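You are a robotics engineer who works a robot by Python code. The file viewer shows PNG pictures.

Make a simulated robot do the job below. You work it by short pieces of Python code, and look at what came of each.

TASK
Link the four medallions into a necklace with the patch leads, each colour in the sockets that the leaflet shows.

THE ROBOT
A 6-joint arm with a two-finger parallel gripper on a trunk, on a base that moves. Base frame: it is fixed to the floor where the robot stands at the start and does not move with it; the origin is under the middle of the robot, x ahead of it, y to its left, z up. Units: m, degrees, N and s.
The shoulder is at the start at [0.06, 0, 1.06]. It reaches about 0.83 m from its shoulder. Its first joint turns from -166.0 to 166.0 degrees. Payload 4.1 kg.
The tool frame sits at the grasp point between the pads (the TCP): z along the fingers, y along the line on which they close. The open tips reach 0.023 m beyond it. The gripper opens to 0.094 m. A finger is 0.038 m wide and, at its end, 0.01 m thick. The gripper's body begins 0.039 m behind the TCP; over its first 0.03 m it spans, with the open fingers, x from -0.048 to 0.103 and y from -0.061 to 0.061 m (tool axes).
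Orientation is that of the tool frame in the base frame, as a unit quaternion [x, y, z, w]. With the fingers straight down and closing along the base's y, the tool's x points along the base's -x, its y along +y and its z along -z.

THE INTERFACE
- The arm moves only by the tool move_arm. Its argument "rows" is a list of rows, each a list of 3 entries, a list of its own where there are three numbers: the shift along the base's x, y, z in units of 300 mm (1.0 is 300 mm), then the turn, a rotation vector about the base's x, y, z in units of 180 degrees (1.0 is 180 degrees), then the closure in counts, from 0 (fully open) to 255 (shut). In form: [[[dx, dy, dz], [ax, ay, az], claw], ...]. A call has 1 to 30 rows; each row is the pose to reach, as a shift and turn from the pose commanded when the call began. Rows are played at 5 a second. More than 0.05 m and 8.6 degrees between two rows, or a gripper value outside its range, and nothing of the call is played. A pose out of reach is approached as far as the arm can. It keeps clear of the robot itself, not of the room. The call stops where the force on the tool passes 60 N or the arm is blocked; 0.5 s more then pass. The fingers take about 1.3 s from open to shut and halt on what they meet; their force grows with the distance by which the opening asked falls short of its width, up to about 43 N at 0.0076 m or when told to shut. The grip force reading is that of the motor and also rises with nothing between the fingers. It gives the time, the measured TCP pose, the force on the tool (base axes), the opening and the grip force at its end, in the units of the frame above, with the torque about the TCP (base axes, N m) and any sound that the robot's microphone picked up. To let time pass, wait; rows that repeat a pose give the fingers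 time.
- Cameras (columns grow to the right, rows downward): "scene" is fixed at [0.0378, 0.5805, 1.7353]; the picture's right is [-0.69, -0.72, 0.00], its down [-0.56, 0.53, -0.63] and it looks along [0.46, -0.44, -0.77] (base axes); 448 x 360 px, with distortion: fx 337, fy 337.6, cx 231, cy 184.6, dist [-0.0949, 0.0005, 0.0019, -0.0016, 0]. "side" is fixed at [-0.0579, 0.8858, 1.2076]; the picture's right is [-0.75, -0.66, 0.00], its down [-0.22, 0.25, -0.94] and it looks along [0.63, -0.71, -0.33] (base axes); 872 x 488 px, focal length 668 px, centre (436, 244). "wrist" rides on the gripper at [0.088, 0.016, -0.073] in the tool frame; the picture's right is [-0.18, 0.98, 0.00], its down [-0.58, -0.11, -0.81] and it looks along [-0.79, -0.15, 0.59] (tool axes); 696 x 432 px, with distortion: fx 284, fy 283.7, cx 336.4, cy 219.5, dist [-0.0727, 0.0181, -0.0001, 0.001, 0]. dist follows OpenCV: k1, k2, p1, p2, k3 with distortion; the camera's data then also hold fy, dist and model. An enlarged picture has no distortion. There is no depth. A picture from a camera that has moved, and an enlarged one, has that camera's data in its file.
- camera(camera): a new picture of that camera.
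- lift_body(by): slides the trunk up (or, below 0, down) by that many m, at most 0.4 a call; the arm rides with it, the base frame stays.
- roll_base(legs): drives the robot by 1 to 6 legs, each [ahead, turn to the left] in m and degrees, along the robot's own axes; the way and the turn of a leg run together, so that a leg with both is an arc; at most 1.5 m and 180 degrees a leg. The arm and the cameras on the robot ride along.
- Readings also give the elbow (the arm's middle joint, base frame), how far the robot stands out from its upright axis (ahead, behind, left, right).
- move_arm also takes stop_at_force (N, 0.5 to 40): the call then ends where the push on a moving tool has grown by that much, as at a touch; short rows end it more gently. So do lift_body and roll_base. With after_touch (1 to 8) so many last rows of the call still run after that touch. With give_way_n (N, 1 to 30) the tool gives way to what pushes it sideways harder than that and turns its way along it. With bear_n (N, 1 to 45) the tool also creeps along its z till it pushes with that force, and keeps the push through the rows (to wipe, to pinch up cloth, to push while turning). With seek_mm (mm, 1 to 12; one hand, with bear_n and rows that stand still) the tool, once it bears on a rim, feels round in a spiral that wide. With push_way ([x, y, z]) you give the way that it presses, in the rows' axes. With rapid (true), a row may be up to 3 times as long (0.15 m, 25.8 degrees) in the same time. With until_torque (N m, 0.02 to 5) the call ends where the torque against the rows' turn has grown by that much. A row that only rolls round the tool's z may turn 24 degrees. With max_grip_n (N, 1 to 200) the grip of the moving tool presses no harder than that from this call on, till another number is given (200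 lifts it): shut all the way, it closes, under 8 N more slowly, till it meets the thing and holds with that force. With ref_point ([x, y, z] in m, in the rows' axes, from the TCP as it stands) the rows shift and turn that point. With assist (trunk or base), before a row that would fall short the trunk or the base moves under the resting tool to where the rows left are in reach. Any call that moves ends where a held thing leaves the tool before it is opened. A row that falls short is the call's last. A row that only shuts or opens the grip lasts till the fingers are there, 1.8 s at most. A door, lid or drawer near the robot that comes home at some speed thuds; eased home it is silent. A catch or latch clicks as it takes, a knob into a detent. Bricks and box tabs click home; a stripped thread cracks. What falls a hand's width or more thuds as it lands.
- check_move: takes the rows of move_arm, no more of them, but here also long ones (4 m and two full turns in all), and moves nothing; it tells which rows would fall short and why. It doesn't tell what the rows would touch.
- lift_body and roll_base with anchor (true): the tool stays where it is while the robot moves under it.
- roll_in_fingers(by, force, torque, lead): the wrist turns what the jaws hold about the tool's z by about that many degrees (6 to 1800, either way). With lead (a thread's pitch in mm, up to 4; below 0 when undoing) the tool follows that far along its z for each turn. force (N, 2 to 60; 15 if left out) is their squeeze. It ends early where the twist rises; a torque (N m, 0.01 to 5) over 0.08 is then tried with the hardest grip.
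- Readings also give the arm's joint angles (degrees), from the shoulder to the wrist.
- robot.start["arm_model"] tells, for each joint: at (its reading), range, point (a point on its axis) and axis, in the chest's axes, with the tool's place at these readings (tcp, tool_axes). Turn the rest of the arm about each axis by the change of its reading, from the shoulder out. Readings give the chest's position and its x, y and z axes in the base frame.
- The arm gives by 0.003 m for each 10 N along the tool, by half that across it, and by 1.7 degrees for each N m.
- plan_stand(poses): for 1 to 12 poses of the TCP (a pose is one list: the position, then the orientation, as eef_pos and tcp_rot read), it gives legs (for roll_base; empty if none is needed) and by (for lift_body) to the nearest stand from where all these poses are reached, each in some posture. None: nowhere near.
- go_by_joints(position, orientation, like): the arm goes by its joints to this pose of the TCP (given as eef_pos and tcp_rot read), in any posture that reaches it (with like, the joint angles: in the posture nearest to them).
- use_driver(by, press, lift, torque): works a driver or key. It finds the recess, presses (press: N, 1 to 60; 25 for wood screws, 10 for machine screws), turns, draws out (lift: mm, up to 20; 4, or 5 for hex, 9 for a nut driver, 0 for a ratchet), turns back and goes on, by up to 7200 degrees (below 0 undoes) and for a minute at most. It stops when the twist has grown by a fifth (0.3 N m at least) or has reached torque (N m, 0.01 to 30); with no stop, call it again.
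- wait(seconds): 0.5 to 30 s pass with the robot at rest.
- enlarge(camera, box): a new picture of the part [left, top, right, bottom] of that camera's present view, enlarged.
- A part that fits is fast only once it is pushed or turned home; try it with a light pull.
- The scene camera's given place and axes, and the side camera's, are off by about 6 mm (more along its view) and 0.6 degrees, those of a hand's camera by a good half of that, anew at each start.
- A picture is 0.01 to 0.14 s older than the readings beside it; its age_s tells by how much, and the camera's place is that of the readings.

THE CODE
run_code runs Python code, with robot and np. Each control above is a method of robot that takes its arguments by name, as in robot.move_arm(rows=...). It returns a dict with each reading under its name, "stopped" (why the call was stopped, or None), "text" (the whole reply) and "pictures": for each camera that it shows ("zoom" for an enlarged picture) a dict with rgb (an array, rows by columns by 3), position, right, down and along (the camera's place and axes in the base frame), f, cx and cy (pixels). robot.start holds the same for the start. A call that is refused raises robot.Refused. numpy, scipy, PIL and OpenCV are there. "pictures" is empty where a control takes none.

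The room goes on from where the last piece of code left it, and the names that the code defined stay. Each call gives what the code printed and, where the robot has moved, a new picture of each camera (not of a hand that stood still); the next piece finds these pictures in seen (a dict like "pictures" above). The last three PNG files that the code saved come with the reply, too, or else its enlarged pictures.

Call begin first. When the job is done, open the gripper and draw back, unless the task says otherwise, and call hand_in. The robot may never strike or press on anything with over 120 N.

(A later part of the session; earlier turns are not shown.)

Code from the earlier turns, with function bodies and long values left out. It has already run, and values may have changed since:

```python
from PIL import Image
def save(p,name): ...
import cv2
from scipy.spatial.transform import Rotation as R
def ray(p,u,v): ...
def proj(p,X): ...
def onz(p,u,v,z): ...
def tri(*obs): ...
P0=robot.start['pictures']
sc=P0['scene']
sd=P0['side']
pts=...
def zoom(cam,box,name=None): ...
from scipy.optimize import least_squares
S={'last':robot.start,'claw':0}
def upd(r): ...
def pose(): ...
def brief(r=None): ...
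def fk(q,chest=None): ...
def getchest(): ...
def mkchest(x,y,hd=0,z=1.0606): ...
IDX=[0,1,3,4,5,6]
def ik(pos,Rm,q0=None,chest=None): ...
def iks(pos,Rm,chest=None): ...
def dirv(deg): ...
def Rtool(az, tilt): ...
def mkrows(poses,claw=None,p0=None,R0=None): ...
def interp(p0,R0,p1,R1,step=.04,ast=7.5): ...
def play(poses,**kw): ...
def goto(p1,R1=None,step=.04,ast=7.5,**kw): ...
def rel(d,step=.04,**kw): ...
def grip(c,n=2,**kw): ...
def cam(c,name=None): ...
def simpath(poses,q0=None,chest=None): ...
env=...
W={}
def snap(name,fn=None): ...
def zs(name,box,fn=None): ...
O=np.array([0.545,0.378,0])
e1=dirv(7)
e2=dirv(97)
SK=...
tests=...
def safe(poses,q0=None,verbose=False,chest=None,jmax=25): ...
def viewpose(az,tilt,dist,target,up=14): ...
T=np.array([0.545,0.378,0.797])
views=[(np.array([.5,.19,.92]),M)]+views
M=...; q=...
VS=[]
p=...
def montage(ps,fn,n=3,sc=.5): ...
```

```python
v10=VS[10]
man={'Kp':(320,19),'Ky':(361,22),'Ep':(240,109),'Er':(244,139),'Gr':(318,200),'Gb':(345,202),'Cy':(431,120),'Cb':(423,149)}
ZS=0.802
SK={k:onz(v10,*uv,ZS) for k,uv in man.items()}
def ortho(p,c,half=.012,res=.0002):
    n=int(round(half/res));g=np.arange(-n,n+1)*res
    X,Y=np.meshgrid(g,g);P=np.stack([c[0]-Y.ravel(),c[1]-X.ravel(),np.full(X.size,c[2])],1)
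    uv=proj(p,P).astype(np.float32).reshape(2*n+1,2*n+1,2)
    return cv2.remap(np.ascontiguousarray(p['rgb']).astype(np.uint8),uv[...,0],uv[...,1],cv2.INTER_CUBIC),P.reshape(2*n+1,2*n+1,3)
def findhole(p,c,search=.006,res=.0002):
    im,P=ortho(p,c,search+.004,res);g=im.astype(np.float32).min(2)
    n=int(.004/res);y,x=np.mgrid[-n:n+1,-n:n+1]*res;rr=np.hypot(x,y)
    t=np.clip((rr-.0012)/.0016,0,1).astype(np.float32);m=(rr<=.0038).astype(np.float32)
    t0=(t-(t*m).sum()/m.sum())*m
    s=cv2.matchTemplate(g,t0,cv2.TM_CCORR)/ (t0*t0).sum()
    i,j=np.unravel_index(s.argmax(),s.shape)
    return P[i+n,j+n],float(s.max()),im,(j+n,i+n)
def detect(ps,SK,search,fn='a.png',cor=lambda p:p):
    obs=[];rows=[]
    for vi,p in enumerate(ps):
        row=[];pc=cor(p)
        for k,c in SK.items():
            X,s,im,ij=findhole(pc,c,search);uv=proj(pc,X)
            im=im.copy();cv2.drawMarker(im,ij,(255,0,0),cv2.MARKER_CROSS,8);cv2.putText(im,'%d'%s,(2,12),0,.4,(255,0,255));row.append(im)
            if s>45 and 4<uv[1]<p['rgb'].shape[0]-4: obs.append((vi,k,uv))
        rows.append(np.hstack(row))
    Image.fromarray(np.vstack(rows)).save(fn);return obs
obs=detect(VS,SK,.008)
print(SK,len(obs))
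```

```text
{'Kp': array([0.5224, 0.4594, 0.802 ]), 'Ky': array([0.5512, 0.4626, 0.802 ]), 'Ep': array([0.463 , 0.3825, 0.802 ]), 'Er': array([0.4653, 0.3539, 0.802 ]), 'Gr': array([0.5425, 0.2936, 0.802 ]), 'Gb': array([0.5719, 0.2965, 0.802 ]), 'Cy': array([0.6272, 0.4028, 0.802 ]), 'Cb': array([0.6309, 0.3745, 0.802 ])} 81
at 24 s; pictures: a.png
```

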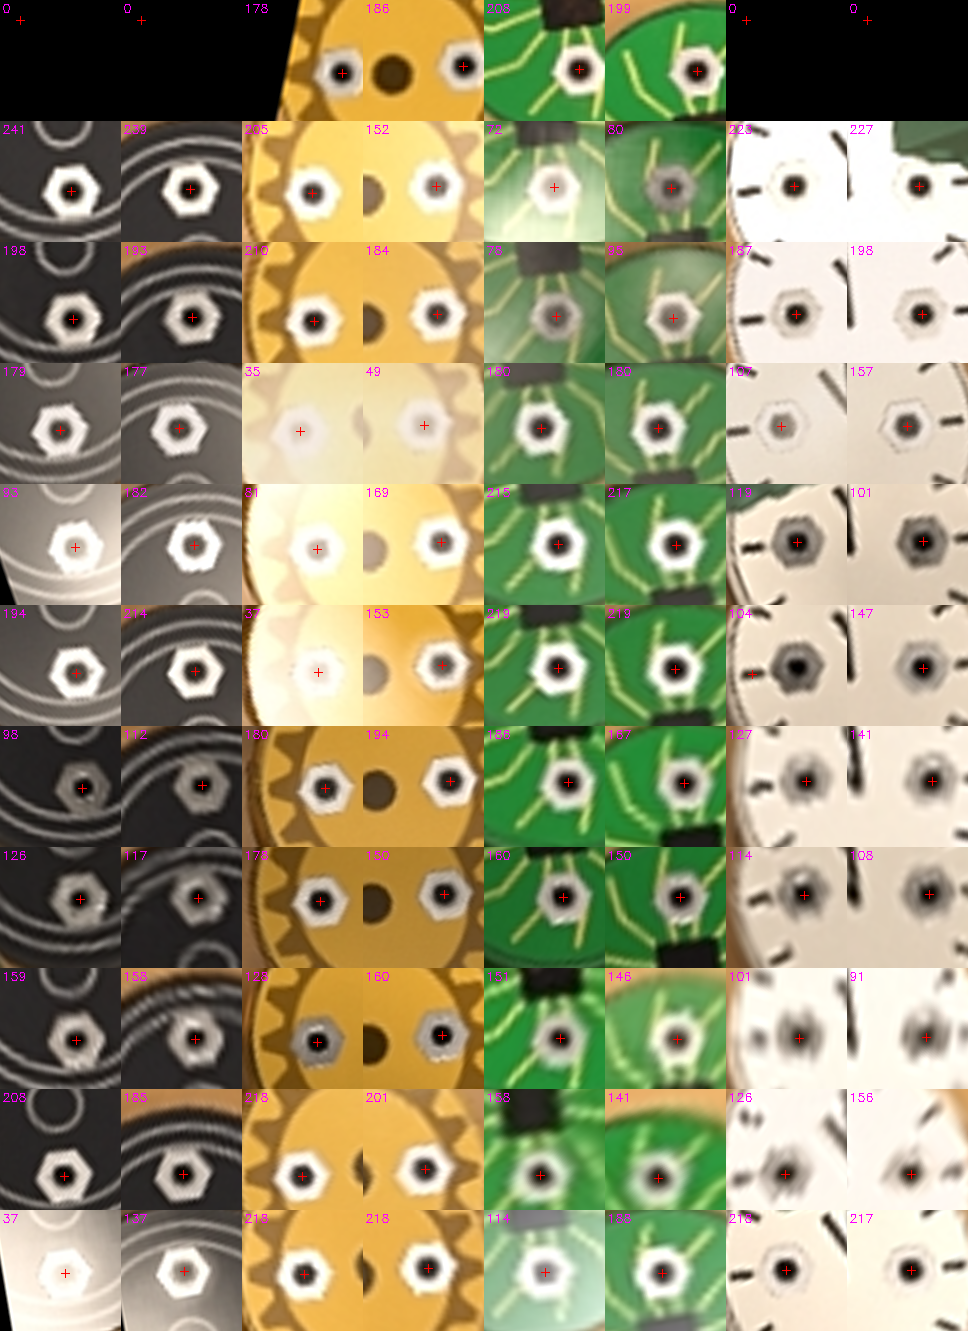

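```python
obs=[o for o in obs if not(o[0]==5 and o[1]=='Cy')]
keys=list(SK)
def adj(p,dt,dr,dw=np.zeros(3),drw=np.zeros(3)):
    A=np.stack([p['right'],p['down'],p['along']],1)
    u,_,vt=np.linalg.svd(A);A=u@vt
    A2=R.from_rotvec(drw).as_matrix()@A@R.from_rotvec(dr).as_matrix()
    q=dict(p);q['position']=p['position']+A@dt+dw;q['right'],q['down'],q['along']=A2.T;return q
def BA(VS,obs,src):
    n=len(VS)
    def res(x):
        dt,dr=x[:3],x[3:6];pt=x[6:22].reshape(8,2);z=x[22];pv=x[23:].reshape(n,6)
        cs=[adj(dict(p,position=src(p)),dt,dr,pv[i,:3],pv[i,3:]) for i,p in enumerate(VS)]
        r=[(proj(cs[vi],np.r_[pt[keys.index(k)],z])-uv)/.2 for vi,k,uv in obs]
        return np.r_[np.concatenate(r),dt/.003,dr/.007,(pv[:,:3]/.0007).ravel(),(pv[:,3:]/.001).ravel()]
    x0=np.r_[np.zeros(6),np.array([SK[k][:2] for k in keys]).ravel(),ZS,np.zeros(6*n)]
    s=least_squares(res,x0,x_scale=.001);cov=np.linalg.inv(s.jac.T@s.jac)
    return s,np.sqrt(np.diag(cov))
CT=np.array([.088,.016,-.073])
for p in VS:
    f=fk(p['q'],p['chest']);print((p['R'].T@(p['position']-p['tcp']))*1000,(f[0]-p['tcp'])*1000,(f[1].T@(p['position']-f[0]))*1000)
CT=np.mean([p['R'].T@(p['position']-p['tcp']) for p in VS],0);print(CT)
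sols={}
for nm,src in[('cam',lambda p:p['position']),('tcp',lambda p:p['tcp']+p['R']@CT),('fk',lambda p:fk(p['q'],p['chest'])[0]+p['R']@CT)]:
    s,sg=BA(VS,obs,src);sols[nm]=s;pv=s.x[23:].reshape(-1,6)
    print(nm,'cost',s.cost,'dt',s.x[:3]*1000,sg[:3]*1000,'dr',np.degrees(s.x[3:6]),'z',s.x[22],sg[22],'pv',pv[:,:3].std(0)*1000,np.degrees(pv[:,3:].std(0)),'px',np.std(s.fun[:2*len(obs)])*.2,s.x[6:8],sg[6:8])
```

```text
[ 87.1674  15.7326 -70.5858] [0.0034 1.6403 0.2561] [ 86.0458  15.6457 -71.7494]
[ 88.6354  16.171  -71.071 ] [-0.048   1.0487  1.3484] [ 86.9193  16.0996 -70.9055]
[ 86.6638  15.3462 -73.1861] [-0.6877 -0.5267  0.0226] [ 87.2122  15.6369 -72.5065]
[ 87.8055  16.2494 -72.397 ] [0.2226 0.0674 2.3731] [ 86.7647  15.9364 -70.2274]
[ 87.6306  15.4795 -71.8092] [-1.1874  0.0907  0.9056] [ 86.5821  16.4359 -71.3411]
[ 88.0103  17.0469 -71.1921] [0.6654 1.2574 0.6459] [ 87.7529  15.6419 -70.5824]
[ 87.3439  15.5697 -72.8045] [0.8228 0.2284 1.2637] [ 88.0345  15.4614 -71.4722]
[ 88.6635  15.824  -72.6485] [-1.0195 -0.6194  1.2384] [ 87.359   15.8776 -71.5033]
[ 87.2448  16.8293 -72.2795] [0.5277 0.2322 0.3814] [ 87.7741  16.5079 -72.1611]
[ 88.107   14.6781 -71.1133] [ 0.2686 -0.2411  0.4142] [ 88.4559  14.8319 -70.9126]
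[ 87.603   16.8857 -70.4829] [-0.1495  1.5774  0.5186] [ 86.0891  16.722  -70.077 ]
[ 0.0877  0.016  -0.0718]
cam cost 32.39830256724133 dt [ 2.3747 -1.8156 -1.1769] [0.5332 0.8585 1.7028] dr [-0.0453  0.2125 -0.065 ] z 0.7965055100165439 0.0007590022049089434 pv [0.6218 0.5098 0.4632] [0.0186 0.0181 0.0433] px 0.09403937070759776 [0.5227 0.4601] [0.0004 0.0006]
tcp cost 32.75246896056207 dt [ 2.4912 -1.7573 -1.4021] [0.5337 0.8583 1.7027] dr [-0.0586  0.2415 -0.0806] z 0.7963556010741113 0.0007590950122501655 pv [0.5285 0.5349 0.5519] [0.0161 0.0224 0.0434] px 0.09376554696715923 [0.5229 0.4603] [0.0004 0.0006]
fk cost 24.738110342931442 dt [ 2.5135 -1.9396 -0.0675] [0.532  0.8578 1.7024] dr [-0.0481  0.2181 -0.0619] z 0.797497921358977 0.0007586533165387029 pv [0.2999 0.3267 0.2684] [0.0149 0.0173 0.0439] px 0.09141806336798843 [0.523  0.4601] [0.0004 0.0006]
at 24 s; pictures: none, as the robot has not moved
```

```python
s=sols['fk'];DT,DR=s.x[:3],s.x[3:6];ZS=s.x[22]
SK={k:np.r_[s.x[6+2*i:8+2*i],ZS] for i,k in enumerate(keys)}
for k in SK: print(k,SK[k])
def pose():
    r=S['last'];p,M,_=fk(r['joint angles'],getchest());M2=R.from_quat(r['tcp_rot']).as_matrix()
    return p,R.from_matrix([M,M2]).mean().as_matrix()
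def wfix(p):
    p['tcp'],p['R']=pose();return adj(dict(p,position=p['tcp']+p['R']@CT),DT,DR)
def snap(name='last',fn=None):
    W[name]=wfix(cam('wrist',fn));return W[name]
def zs(name,box,fn=None):
    W[name]=wfix(zoom('wrist',box,fn));return W[name]
VC=[adj(dict(p,position=fk(p['q'],p['chest'])[0]+p['R']@CT),DT,DR) for p in VS]
zsd=zoom('side',[250,290,450,410]);zsc=zoom('scene',[125,215,205,285])
def fit_fixed(p,SKs,search):
    ob=[];row=[]
    for k,c in SKs.items():
        X,sc_,im,ij=findhole(p,c,search);im=im.copy();cv2.drawMarker(im,ij,(255,0,0),cv2.MARKER_CROSS,8);row.append(im)
        ob.append((k,proj(p,X),sc_,X-c))
    return ob,np.hstack(row)
o1,i1=fit_fixed(zsd,SK,.012);o2,i2=fit_fixed(zsc,SK,.012)
Image.fromarray(np.vstack([i1,i2])).save('a.png')
for o in o1+o2:print(o)
```

```text
Kp [0.523  0.4601 0.7975]
Ky [0.5527 0.4638 0.7975]
Ep [0.4626 0.3818 0.7975]
Er [0.4664 0.3521 0.7975]
Gr [0.5446 0.2917 0.7975]
Gb [0.5743 0.2955 0.7975]
Cy [0.6309 0.4035 0.7975]
Cb [0.6347 0.3737 0.7975]
('Kp', array([276.5134, 352.002 ]), 161.57894897460938, array([-0.0088,  0.0046,  0.    ]))
('Ky', array([203.5463, 323.7312]), 154.3065185546875, array([-0.0094,  0.005 ,  0.    ]))
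('Ep', array([609.6167, 316.6925]), 185.3516387939453, array([-0.0066,  0.004 ,  0.    ]))
('Er', array([668.5738, 275.4865]), 168.23748779296875, array([-0.0062,  0.004 ,  0.    ]))
('Gr', array([624.5336, 136.6316]), 164.3348388671875, array([-0.0064,  0.005 ,  0.    ]))
('Gb', array([555.886 , 115.7597]), 144.7917938232422, array([-0.0068,  0.0054,  0.    ]))
('Cy', array([205.0331, 176.2487]), 141.20860290527344, array([-0.0098,  0.0062,  0.    ]))
('Cb', array([268.4717, 142.6034]), 148.18197631835938, array([-0.0094,  0.0064,  0.    ]))
('Kp', array([144.7136, 296.3174]), 208.30625915527344, array([-0.0074,  0.0022,  0.    ]))
('Ky', array([110.4645, 266.2105]), 188.8629150390625, array([-0.0072,  0.0022,  0.    ]))
('Ep', array([314.4346, 280.2909]), 217.0877685546875, array([-0.008 ,  0.0018,  0.    ]))
('Er', array([349.6634, 243.8996]), 203.4942169189453, array([-0.008 ,  0.0016,  0.    ]))
('Gr', array([345.7805, 101.539 ]), 206.58462524414062, array([-0.0078,  0.0014,  0.    ]))
('Gb', array([312.1271,  76.1378]), 213.3542938232422, array([-0.0078,  0.0014,  0.    ]))
('Cy', array([120.7437, 121.2611]), 183.136962890625, array([-0.007 ,  0.0018,  0.    ]))
('Cb', array([145.4968,  96.4668]), 70.80550384521484, array([-0.0066,  0.0098,  0.    ]))
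at 24 s; pictures: a.png
```

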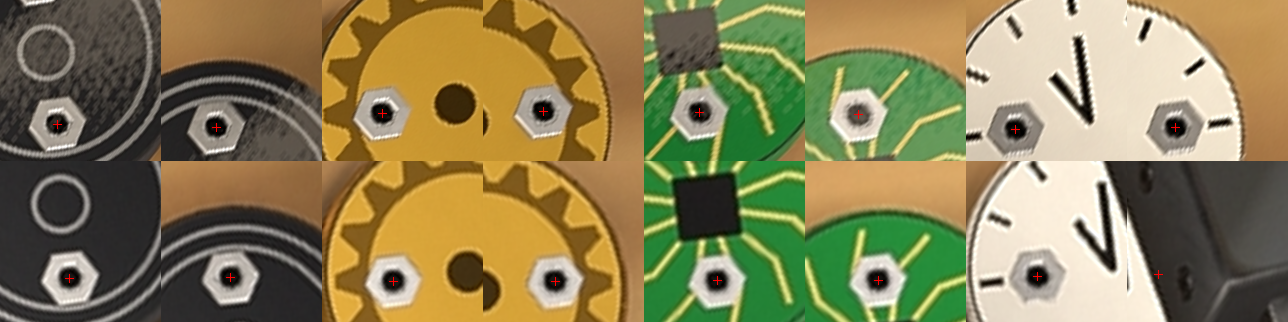

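```python
FX={}
for nm,p,ob in[('side',zsd,o1),('scene',zsc,o2[:7])]:
    def res(x):
        c=adj(p,x[:3],x[3:]);return np.r_[np.concatenate([(proj(c,SK[k])-uv)/.6 for k,uv,_,_ in ob]),x[:3]/[.005,.005,.01],x[3:]/.01]
    s=least_squares(res,np.zeros(6),x_scale=.001);FX[nm]=s.x;print(nm,s.x[:3]*1000,np.degrees(s.x[3:]),np.std(s.fun[:-6])*.6)
def ffix(nm,p): return adj(p,FX[nm][:3],FX[nm][3:])
def fz(nm,X,half,fn=None):
    base=ffix(nm,P0[nm]);c=proj(base,X);H,Wd=P0[nm]['rgb'].shape[:2]
    hw=base['f']*half/((X-base['position'])@base['along']);hh=hw*H/Wd
    cx=np.clip(c[0],hw,Wd-hw);cy=np.clip(c[1],hh,H-hh)
    p=ffix(nm,zoom(nm,[cx-hw,cy-hh,cx+hw,cy+hh],fn));W[nm]=p;return p
def wz(X,half,fn=None,name='z'):
    p,M=pose();base=adj(dict(P0['wrist'],position=p+M@CT,**{k:M@(Rtool(180,0).T@P0['wrist'][k]) for k in('right','down','along')}),DT,DR)
    c=proj(base,X);hw=base['f']*half/((X-base['position'])@base['along']);hh=hw*432/696
    hw=min(hw,348);hh=min(hh,216)
    cx=np.clip(c[0],hw,696-hw);cy=np.clip(c[1],hh,432-hh)
    return zs(name,[cx-hw,cy-hh,cx+hw,cy+hh],fn)
def refix(p):
    return adj(dict(p,position=p['tcp']+[0,0.0004,0.0008]+p['R']@CT),DT,DR)
a,b,c=[refix(W[k]) for k in('y1z','y2z','y3z')]
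print(tri((a,334,70),(b,382,129),(c,384,133)),tri((a,341,164),(b,388.5,217),(c,389.5,220)),tri((a,354,341),(b,401,385),(c,401,384)))
pa=fz('side',np.array([.49,.195,.778]),.09,'a.png');pb=fz('scene',np.array([.49,.195,.778]),.09,'b.png')
pc=fz('side',np.array([.72,.57,.778]),.16,'c.png')
```

```text
side [-3.3968 -4.0418  0.6009] [-0.0693  0.2158  0.5987] 0.08305450678816376
scene [-3.3068 -0.1925  9.5097] [ 0.2217 -0.1046 -0.0472] 0.12324768770909011
(array([0.4966, 0.2121, 0.775 ]), [0.0003, 0.0002, 0.0001]) (array([0.4968, 0.1983, 0.7753]), [0.0004, 0.0001, 0.0003]) (array([0.4973, 0.1724, 0.7753]), [0.0005, 0.0001, 0.0004])
at 24 s; pictures: a.png, b.png, c.png
```

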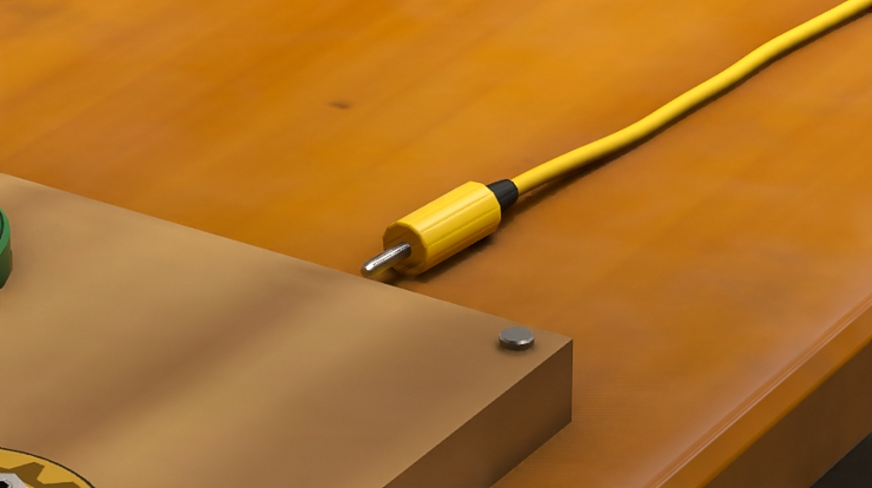

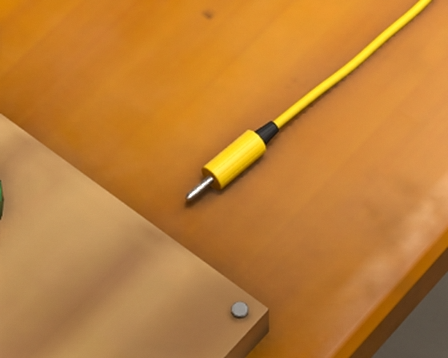

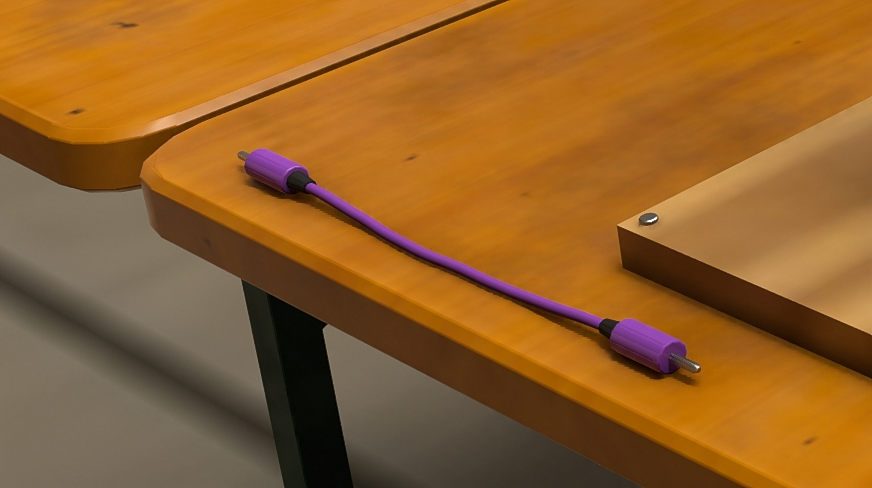

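```python
print('tip',tri((pa,364,271),(pb,187,200)),proj(pa,[0.4966,0.2121,0.775]),proj(pb,[0.4966,0.2121,0.775]))
Xc=tri((pa,572,340),(pb,269,308));print('corner',Xc)
for z in(0.768,0.770,0.772):print(z,proj(pa,[Xc[0][0],Xc[0][1],z]))
ZT=0.770
for uv in[(238,154),(252,160),(293,178),(617,336),(672,357),(700,369)]:print(uv,onz(pc,*uv,ZT+.006))
for uv in[(617,225)]:print(onz(pc,*uv,Xc[0][2]))
for uv in[(145,170),(300,280),(690,487)]:print('edge',onz(pc,*uv,ZT))
scf=ffix('scene',sc);sdf=ffix('side',sd)
for k,(a_,b_) in {**pts,**env}.items(): print(k,tri((scf,*a_),(sdf,*b_)))
```

```text
tip (array([0.4949, 0.2134, 0.7779]), [0.0001, 0.0001]) [362.3753 279.2782] [186.567  199.1196]
corner (array([0.4322, 0.2269, 0.7885]), [0.0001, 0.0001])
0.768 [570.7292 434.672 ]
0.77 [570.9098 425.5021]
0.772 [571.0906 416.3189]
(238, 154) [0.8553 0.586  0.776 ]
(252, 160) [0.8458 0.5846 0.776 ]
(293, 178) [0.8181 0.5805 0.776 ]
(617, 336) [0.6177 0.5577 0.776 ]
(672, 357) [0.5915 0.5524 0.776 ]
(700, 369) [0.5778 0.5502 0.776 ]
[0.666  0.5279 0.7885]
edge [0.8825 0.612  0.77  ]
edge [0.7498 0.6089 0.77  ]
edge [0.5304 0.5841 0.77  ]
clock (array([0.6316, 0.3891, 0.7982]), [0.0005, 0.0005])
green (array([0.5597, 0.2927, 0.7971]), [0.0003, 0.0003])
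gear (array([0.4675, 0.3645, 0.795 ]), [0.0003, 0.0003])
black (array([0.541 , 0.4594, 0.795 ]), [0.0011, 0.0011])
pur1 (array([0.8339, 0.581 , 0.7757]), [0.001, 0.001])
pur2 (array([0.6072, 0.553 , 0.774 ]), [0.0003, 0.0003])
yel1 (array([0.4932, 0.1894, 0.7813]), [0.0004, 0.0004])
yel2 (array([ 0.5045, -0.0433,  0.7754]), [0.001, 0.001])
blu1 (array([0.6754, 0.144 , 0.7764]), [0.0007, 0.0007])
blu2 (array([ 0.699 , -0.0773,  0.7783]), [0.0017, 0.0017])
red1 (array([ 0.4896, -0.2581,  0.7834]), [0.002, 0.002])
red2 (array([ 0.5128, -0.4837,  0.7795]), [0.0065, 0.0065])
leafTL (array([0.7968, 0.3003, 1.0491]), [0.003, 0.003])
leafTR (array([ 0.92  , -0.166 ,  1.0358]), [0.0017, 0.0017])
leafBL (array([0.7128, 0.2347, 0.7758]), [0.0004, 0.0004])
leafBR (array([ 0.7659, -0.1736,  0.773 ]), [0.0004, 0.0004])
b_far (array([0.6983, 0.2588, 0.7893]), [0.0023, 0.0023])
b_right (array([0.4363, 0.2243, 0.7848]), [0.0007, 0.0007])
b_near (array([0.4044, 0.4854, 0.7799]), [0.0013, 0.0013])
b_left (array([0.67  , 0.5236, 0.7835]), [0.0009, 0.0009])
chestcorner (array([0.1686, 0.2252, 0.9093]), [0.0017, 0.0017])
stand1 (array([ 0.5187, -0.2191,  0.7908]), [0.0015, 0.0015])
stand2 (array([ 0.5352, -0.3516,  0.7812]), [0.0027, 0.0027])
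stand3 (array([ 0.7308, -0.1902,  0.7804]), [0.0008, 0.0008])
at 24 s; pictures: none, as the robot has not moved
```

```python
ZT=0.771;ZB=0.7885
goto([0.36,0.2,1.10],Rtool(170,0));r=goto([0.25,0.0,1.12],Rtool(180,0));brief();print(r['stands out'])
tests=[('purfar',np.array([.815,.58,.8]),Rtool(8,60)),('Kp142',SK['Kp']+.023*dirv(142)+[0,0,.03],Rtool(142,-30)),('Kp125',SK['Kp']+.023*dirv(125)+[0,0,.03],Rtool(125,-30)),('p2',np.array([.625,.33,.815]),Rtool(-52,60)),('Ep142',SK['Ep']+.023*dirv(142)+[0,0,.03],Rtool(142,-30)),('Ep100',SK['Ep']+.023*dirv(100)+[0,0,.03],Rtool(100,-30))]
for ch in[(0.08,0.25,0,1.06),(0.08,0.25,0,0.98),(0.06,0.30,0,1.0),(0.0,0.15,0,1.0)]:
    C=mkchest(*ch);print(ch)
    for k,p,M in tests:
        print(' ',k,[list(q.round().astype(int)[IDX].tolist()) for q in iks(p,M,C)])
```

```text
t 27.7 pos [ 0.2491 -0.0009  1.1207] F [-0.1, 0.4, 0.7] T [0.0, 0.04, 0.02] w 0.0937 gf 0.0 q [0.1, -34.6, 0.0, 137.4, 0.2, 77.3, -0.4] stop None
[0.297, 0.255, 0.274, 0.268]
(0.08, 0.25, 0, 1.06)
  purfar [[-31, 84, 42, -102, 20, -66], [-31, 84, 42, 78, -20, 114]]
  Kp142 [[-43, 41, 114, -59, 35, 134], [-43, 41, 114, 121, -35, -46]]
  Kp125 [[-43, 44, 107, -46, 44, 136], [-43, 44, 107, 134, -44, -44]]
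  p2 [[-27, 56, 102, -88, 58, -25], [-27, 56, 102, 92, -58, 155]]
  Ep142 [[-40, 33, 134, -80, 30, 155], [-41, 33, 134, 100, -30, -25]]
  Ep100 [[-39, 39, 118, -39, 45, 152], [-39, 39, 118, 141, -45, -28]]
(0.08, 0.25, 0, 0.98)
  purfar [[-31, 71, 52, -95, 19, -73], [-31, 71, 52, 85, -19, 107]]
  Kp142 [[-43, 29, 116, -49, 41, 120], [-43, 29, 116, 131, -41, -60]]
  Kp125 [[-43, 33, 108, -40, 51, 127], [-43, 33, 108, 140, -51, -53]]
  p2 [[-27, 44, 107, -83, 59, -34], [-27, 44, 107, 97, -59, 146]]
  Ep142 [[-40, 17, 136, -59, 35, 131], [-41, 17, 136, 121, -35, -49]]
  Ep100 [[-39, 27, 120, -33, 54, 143], [-39, 27, 120, 147, -54, -37]]
(0.06, 0.3, 0, 1.0)
  purfar [[-25, 73, 54, -108, 16, -62], [-25, 73, 54, 72, -16, 118]]
  Kp142 [[-36, 30, 120, -56, 35, 122], [-36, 30, 120, 124, -35, -58]]
  Kp125 [[-37, 34, 112, -45, 45, 127], [-37, 34, 112, 135, -45, -53]]
  p2 [[-20, 47, 106, -91, 56, -32], [-20, 47, 106, 89, -56, 148]]
  Ep142 [[-31, 20, 139, -73, 29, 136], [-31, 20, 139, 107, -29, -44]]
  Ep100 [[-31, 28, 123, -39, 48, 142], [-31, 28, 122, 141, -48, -38]]
(0.0, 0.15, 0, 1.0)
  purfar []
  Kp142 [[-45, 49, 83, -39, 51, 109], [-45, 49, 83, 141, -52, -71]]
  Kp125 [[-45, 54, 73, -33, 63, 118], [-45, 54, 73, 147, -63, -62]]
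  p2 [[-33, 62, 72, -71, 66, -51], [-33, 62, 72, 109, -66, 129]]
  Ep142 [[-44, 35, 109, -48, 42, 120], [-44, 35, 109, 132, -42, -60]]
  Ep100 [[-42, 46, 89, -28, 65, 138], [-42, 46, 89, 152, -65, -42]]
at 28 s; pictures: scene, wrist, side
```

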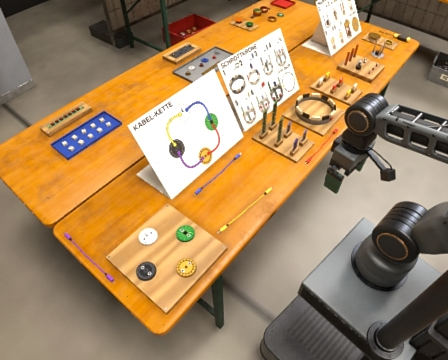

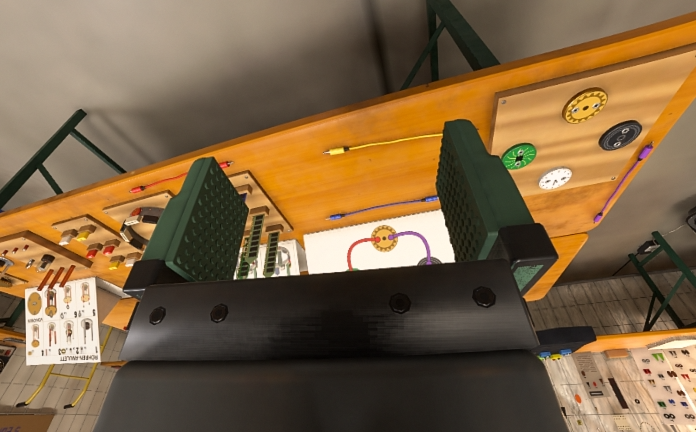

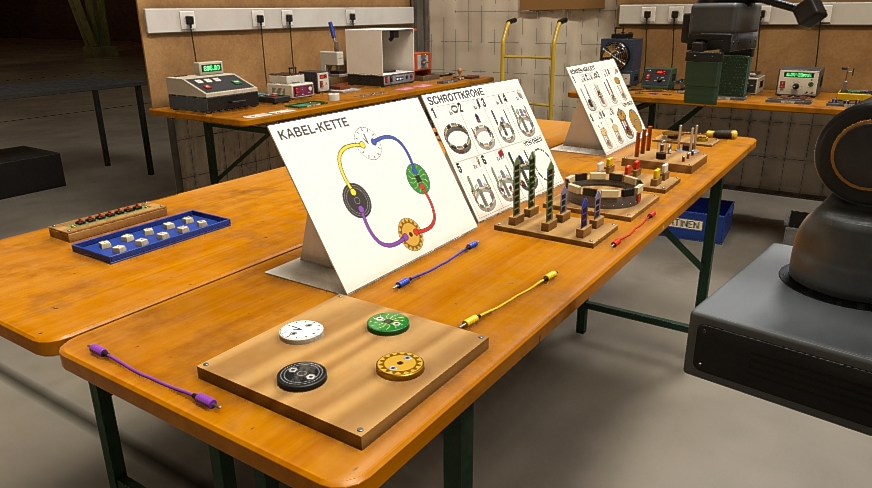

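```python
r=upd(robot.roll_base(legs=[[0,74],[0.26,0],[0,-74]]));print(r['text']);print(pose()[0])
```

```text
clock: 35.8
eef_pos: [0.3236, 0.2486, 1.1213]
tcp_rot: [0.007, 1.0, 0.001, -0.001]
wrist_force: [-0.8, 0.2, 0.8]
torque: [0.02, -0.01, 0.0]
width: 0.0937
gripper_force: 0.0
joint angles: [0.4, -34.7, 0.0, 137.4, 0.1, 77.3, -0.1]
elbow: [-0.0126, 0.2523, 1.3391]
trunk travel left (down, up): [-0.49, 0.1]
robot x, y, heading: [0.0738, 0.2497, -0.2]
stands out: [0.296, 0.255, 0.274, 0.268]
chest position: [0.075, 0.2509, 1.0593]
chest axes: [[1.0, -0.0079, 0.0001], [0.0079, 1.0, -0.0001], [-0.0001, 0.0001, 1.0]]
[0.3236 0.2479 1.121 ]
at 36 s; pictures: scene, wrist, side
```

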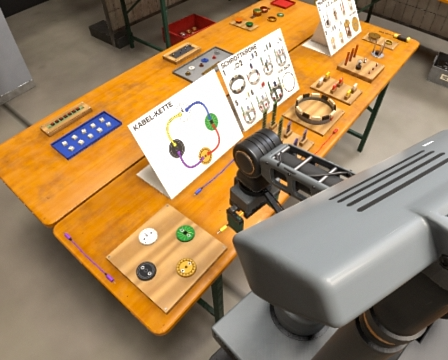

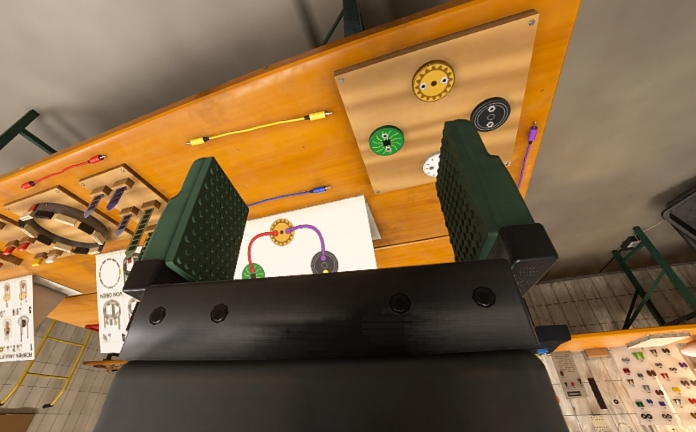

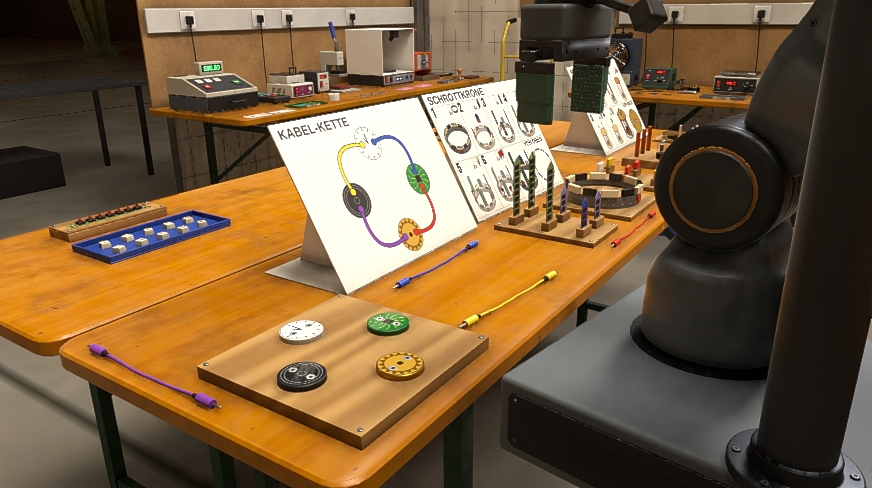

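```python
B0=np.array([0.0001,0.0003,0.0007]);S['res']=[];S['key']=None
def upd(r):
    S['last']=r
    k=tuple(r['chest position'])
    if S['key'] is None or np.linalg.norm(np.array(k)-S['key'])>0.002: S['res']=[];S['key']=np.array(k)
    d=fk(r['joint angles'],getchest())[0]-np.array(r['eef_pos'])
    if not S['res'] or np.linalg.norm(d-S['res'][-1])>1e-4: S['res'].append(d)
    return r
def bias(): return np.sum(S['res'],0)/(len(S['res'])+1)-B0
def pose():
    r=S['last'];p,M,_=fk(r['joint angles'],getchest());M2=R.from_quat(r['tcp_rot']).as_matrix()
    return p-bias(),R.from_matrix([M,M2]).mean().as_matrix()
upd(S['last'])
def jpath(qs,step=.035,ast=6.5,jst=9):
    out=[];qq=[]
    for a,b in zip(qs[:-1],qs[1:]):
        a=np.array(a,float);b=np.array(b,float);n=max(1,int(np.ceil(np.abs(b-a).max()/jst)))
        while True:
            ps=[fk(a+(b-a)*k/n)[:2] for k in range(n+1)]
            if all(np.linalg.norm(x[0]-y[0])<=step and np.degrees(R.from_matrix(y[1]@x[1].T).magnitude())<=ast for x,y in zip(ps[:-1],ps[1:])):break
            n+=1
        out+=[(p-bias(),M) for p,M in ps[1:]];qq+=[a+(b-a)*k/n for k in range(1,n+1)]
    return out,qq
def show(path,qq=None,every=2):
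    for i,(p,M) in enumerate(path):
        if i%every==0 or i==len(path)-1: print(p.round(3),'z',M[:,2].round(2),'cam',(p+M@CT).round(3),'' if qq is None else qq[i].round()[IDX])
def play(poses,**kw):
    i=0
    while i<len(poses):
        p0,R0=pose();n=1
        while i+n<len(poses) and n<28 and R.from_matrix(poses[i+n][1]@R0.T).magnitude()<2.6:n+=1
        r=upd(robot.move_arm(rows=mkrows(poses[i:i+n]),**kw));i+=n
        if r['stopped']: print('STOPPED',r['stopped']);break
    return r
def Q(*a): return np.array([a[0],a[1],0,*a[2:]],float)
def qnow(): return np.array(S['last']['joint angles'],float)
qh,e=ik(np.array([.815,.58,.87]),Rtool(8,55),Q(-31,74,42,-102,20,-66));print(qh,e)
qm=Q(-32,30,90,-60,45,-50)
path,qq=jpath([qnow(),qm,qh]);show(path,qq)
print(robot.check_move(rows=mkrows(path[:28]))['text'])
```

```text
[-30.4184  74.0773   0.      46.2177 -69.8933  19.0407 -98.1353] 5.472220872978476e-10
[0.34  0.245 1.125] z [ 0.01 -0.04 -1.  ] cam [0.25  0.259 1.195] [ -1. -32. 135.  -3.  76.  -2.]
[0.374 0.242 1.129] z [ 0.05 -0.13 -0.99] cam [0.282 0.248 1.197] [ -4. -26. 131.  -8.  73.  -7.]
[0.41  0.243 1.132] z [ 0.09 -0.21 -0.97] cam [0.316 0.24  1.198] [ -7. -20. 127. -14.  70. -11.]
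[0.447 0.249 1.133] z [ 0.15 -0.28 -0.95] cam [0.354 0.236 1.198] [-10. -14. 122. -19.  67. -16.]
[0.485 0.261 1.132] z [ 0.21 -0.34 -0.92] cam [0.395 0.237 1.198] [-13.  -8. 118. -24.  64. -21.]
[0.523 0.277 1.129] z [ 0.28 -0.38 -0.88] cam [0.437 0.244 1.196] [-16.  -2. 114. -30.  61. -25.]
[0.559 0.3   1.123] z [ 0.36 -0.4  -0.84] cam [0.479 0.258 1.193] [-19.   4. 109. -35.  58. -30.]
[0.593 0.327 1.114] z [ 0.44 -0.41 -0.8 ] cam [0.521 0.279 1.189] [-22.   9. 105. -41.  55. -34.]
[0.624 0.36  1.102] z [ 0.52 -0.4  -0.76] cam [0.561 0.306 1.182] [-25.  15. 101. -46.  52. -39.]
[0.651 0.397 1.087] z [ 0.59 -0.37 -0.72] cam [0.598 0.341 1.172] [-28.  21.  96. -52.  49. -43.]
[0.672 0.438 1.069] z [ 0.66 -0.32 -0.68] cam [0.63  0.382 1.159] [-31.  27.  92. -57.  46. -48.]
[0.702 0.475 1.045] z [ 0.71 -0.26 -0.65] cam [0.67  0.421 1.14 ] [-32.  34.  86. -61.  42. -55.]
[0.739 0.504 1.013] z [ 0.75 -0.18 -0.64] cam [0.717 0.454 1.113] [-32.  43.  77. -63.  37. -64.]
[0.769 0.53  0.976] z [ 0.78 -0.1  -0.62] cam [0.756 0.487 1.082] [-31.  52.  68. -65.  32. -74.]
[0.793 0.553 0.936] z [ 0.8  -0.01 -0.6 ] cam [0.785 0.519 1.045] [-31.  61.  59. -67.  27. -84.]
[0.81  0.572 0.893] z [ 0.81  0.07 -0.58] cam [0.804 0.55  1.005] [-31.  70.  51. -69.  22. -93.]
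[0.815 0.581 0.871] z [ 0.81  0.11 -0.57] cam [0.809 0.564 0.984] [-30.  74.  46. -70.  19. -98.]
every row is in reach
at 36 s; pictures: scene, wrist, side
```

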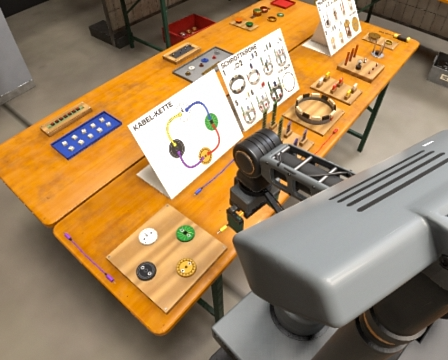

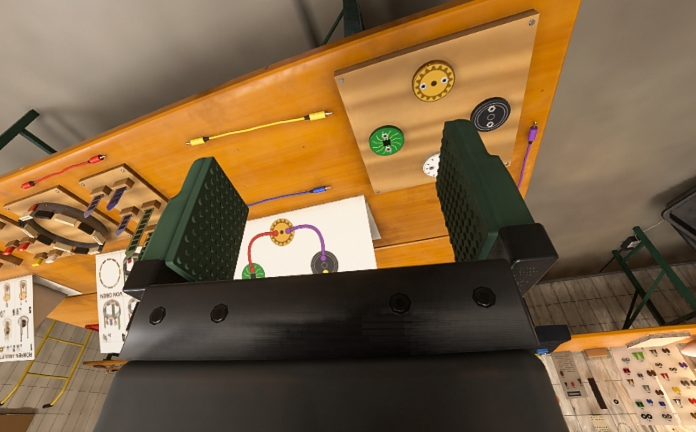

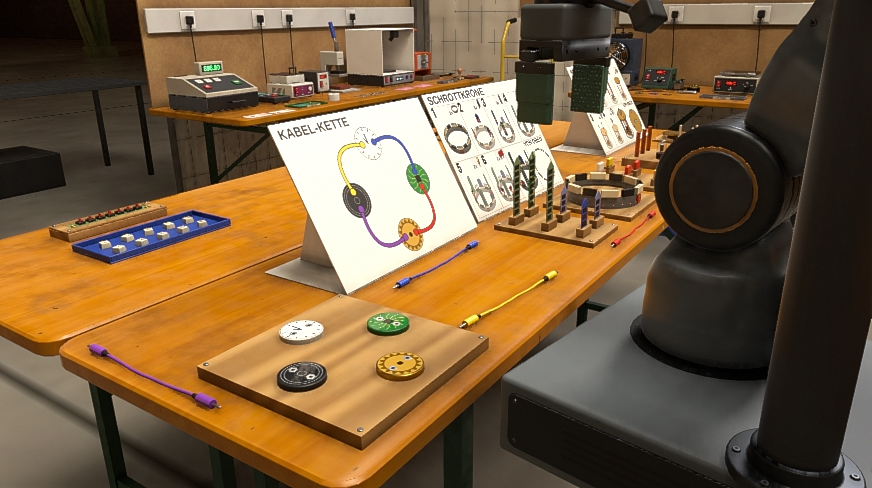

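```python
r=play(path);brief();print(pose()[0])
goto([.815,.58,.835],Rtool(8,60));brief()
grip(165);brief()
PP=np.array([.835,.583,.777])
a=wz(PP,.05,'a.png');b=fz('side',PP+[-.03,0,.02],.12,'b.png')
```

```text
t 43.2 pos [0.8135 0.5825 0.8709] F [-0.5, 0.0, -0.5] T [0.02, -0.04, -0.02] w 0.0937 gf 0.1 q [-30.7, 74.3, 0.0, 45.6, -68.0, 19.5, -99.9] stop None
[0.8138 0.5833 0.8715]
t 43.8 pos [0.8162 0.579  0.8345] F [-0.4, -0.4, 0.3] T [0.03, 0.03, -0.01] w 0.0937 gf 0.1 q [-30.5, 79.2, 0.0, 45.4, -97.9, 19.2, -69.9] stop None
t 45.3 pos [0.8155 0.5784 0.8326] F [0.3, -0.6, -0.7] T [0.0, 0.0, -0.01] w 0.033 gf 0.0 q [-30.5, 79.2, 0.0, 45.4, -98.0, 19.1, -69.8] stop None
at 45 s; pictures: scene, wrist, side, a.png, b.png
```

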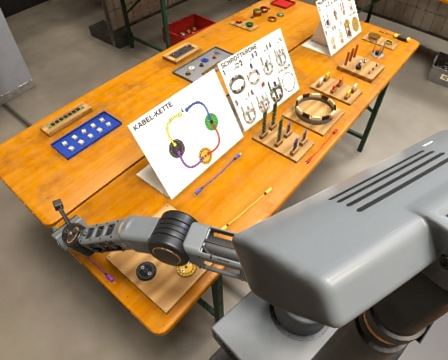

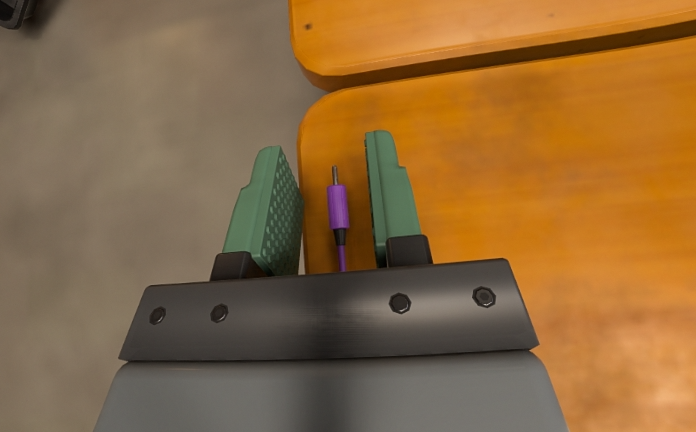

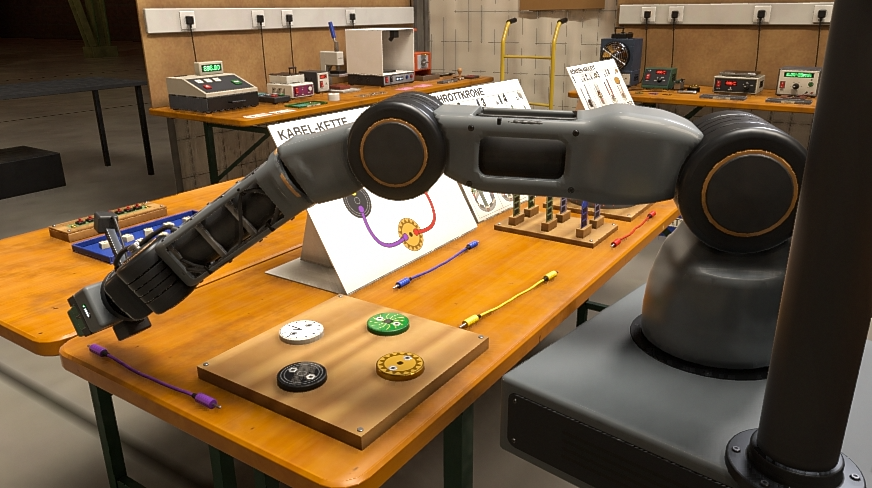

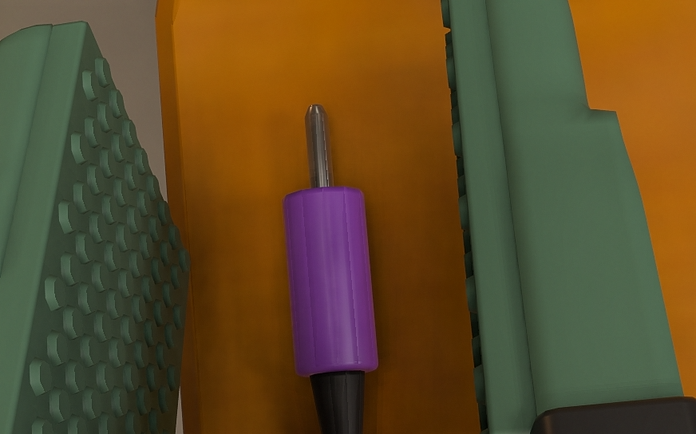

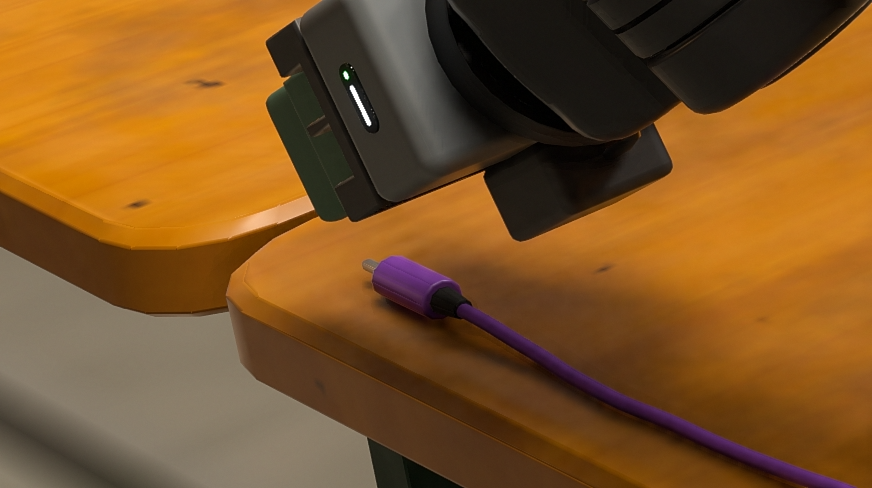

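```python
def overlay(p,segs,fn,sc=1):
    im=np.ascontiguousarray(p['rgb']).astype(np.uint8).copy()
    if sc!=1: im=cv2.resize(im,None,fx=sc,fy=sc,interpolation=cv2.INTER_CUBIC)
    for pts_,col in segs:
        uv=((np.atleast_2d(proj(p,np.array(pts_)))+.5)*sc-.5)
        if len(uv)==1: cv2.drawMarker(im,tuple(int(round(x)) for x in uv[0]),col,cv2.MARKER_CROSS,10)
        else: cv2.polylines(im,[np.round(uv*16).astype(np.int32)],False,col,1,cv2.LINE_AA,4)
    Image.fromarray(im).save(fn)
def fingers():
    p,M=pose();w=S['last']['width'];out=[]
    for s in(-1,1):
        out.append(([p+M@np.array(c) for c in[(.019,s*w/2,-.023),(.019,s*w/2,.023),(-.019,s*w/2,.023),(-.019,s*w/2,-.023)]],(255,0,0)))
    return out
for z in(.775,.777,.779):
    t,s_,r_=[onz(a,*uv,z) for uv in[(315,104),(324,192),(337,370)]]
    print(z,t,s_,r_,np.linalg.norm(s_-r_),np.linalg.norm(t-s_),np.degrees(np.arctan2(*(t-r_)[[1,0]])))
print(tri((a,315,104),(b,364,264)),tri((a,337,370),(b,444,298)))
c=zs('f',[210,110,450,290]);overlay(c,fingers(),'a.png',2)
print(bias())
```

```text
0.775 [0.8525 0.5888 0.775 ] [0.8392 0.5869 0.775 ] [0.813  0.5838 0.775 ] 0.02638884615935426 0.013433325725570905 7.248253618421128
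0.777 [0.8519 0.5884 0.777 ] [0.8387 0.5865 0.777 ] [0.8128 0.5835 0.777 ] 0.026079163469877518 0.013275680771555557 7.248253618421232
0.779 [0.8513 0.5881 0.779 ] [0.8383 0.5862 0.779 ] [0.8127 0.5832 0.779 ] 0.025769480780400762 0.01311803581753999 7.248253618421217
(array([0.8513, 0.5877, 0.7779]), [0.0006, 0.0006]) (array([0.8124, 0.5824, 0.7784]), [0.001, 0.001])
[ 0.     -0.0005 -0.0014]
at 45 s; pictures: a.png
```

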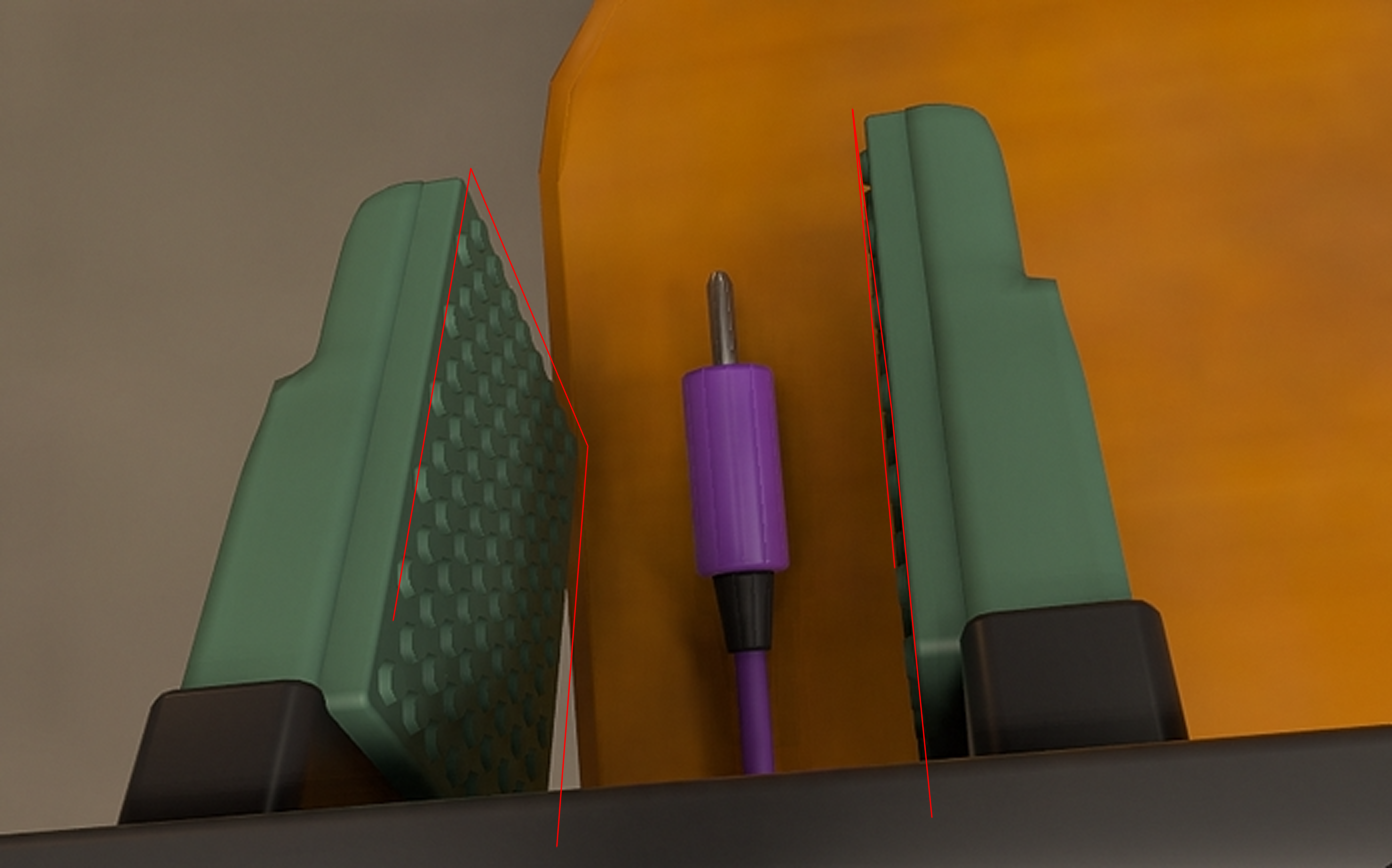

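```python
C1=np.array([-.019,0,.023]);C2=np.array([.019,0,.023])
def pickpose(sh,az,zc,back=.0175,tilt=60):
    M=Rtool(az,tilt);c=np.array(sh,float)-back*dirv(az);c[2]=zc
    return c-M@C1,M
def fine(p,M,n=2,tol=.0005,step=.02):
    for i in range(n+1):
        p0,M0=pose()
        if np.linalg.norm(p-p0)<tol and np.degrees(R.from_matrix(M@M0.T).magnitude())<.3:break
        r=goto(p,M,step=step)
        if r['stopped']:break
    p0,M0=pose();print('err mm',((p0-p)*1000).round(2),'deg',round(np.degrees(R.from_matrix(M@M0.T).magnitude()),2))
def c1(): p,M=pose();return p+M@C1
sh=np.array([0.8386,0.5863,0.777])
fine(*pickpose(sh,7.3,ZT+.008));brief()
r=rel([0,0,-.013],step=.001,stop_at_force=2.5);brief();print(c1());print(r['text'])
a=wz(PP,.04,'a.png');b=fz('side',PP+[-.02,0,.01],.08,'b.png')
```

```text
err mm [-0.54 -0.98 -1.96] deg 0.43
t 47.2 pos [0.8097 0.5815 0.8047] F [0.0, -1.0, 0.0] T [0.01, 0.01, 0.01] w 0.033 gf 0.1 q [-31.2, 83.4, 0.0, 42.2, -98.9, 20.5, -68.7] stop None
STOPPED stopped in row 10: the force on the tool changed by as much as was asked; the commanded pose now lies on the row's line, as far along as the tool got
t 49.7 pos [0.8111 0.5803 0.7977] F [0.0, 0.6, 0.2] T [0.05, -0.02, 0.03] w 0.033 gf 0.2 q [-31.1, 85.0, 0.0, 40.3, -98.1, 20.4, -69.5] stop stopped in row 10: the force on the tool changed by as much as was asked; the commanded pose now lies on the row's line, as far along as the tool got
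[0.8218 0.5822 0.7699]
clock: 49.7
eef_pos: [0.8111, 0.5803, 0.7977]
tcp_rot: [0.864, 0.057, 0.499, -0.03]
wrist_force: [0.0, 0.6, 0.2]
torque: [0.05, -0.02, 0.03]
width: 0.033
gripper_force: 0.2
joint angles: [-31.1, 85.0, 0.0, 40.3, -98.1, 20.4, -69.5]
elbow: [0.4038, 0.4126, 1.0504]
joints allow a turn about the tool's z of: [240.0, -100.0]
trunk travel left (down, up): [-0.49, 0.1]
robot x, y, heading: [0.0739, 0.2497, -0.1]
stands out: [0.766, 0.255, 0.381, 0.268]
chest position: [0.075, 0.2509, 1.0593]
chest axes: [[1.0, -0.0078, 0.0], [0.0078, 1.0, -0.0001], [0.0, 0.0001, 1.0]]
stopped in row 10: the force on the tool changed by as much as was asked; the commanded pose now lies on the row's line, as far along as the tool got
at 50 s; pictures: scene, wrist, side, a.png, b.png
```

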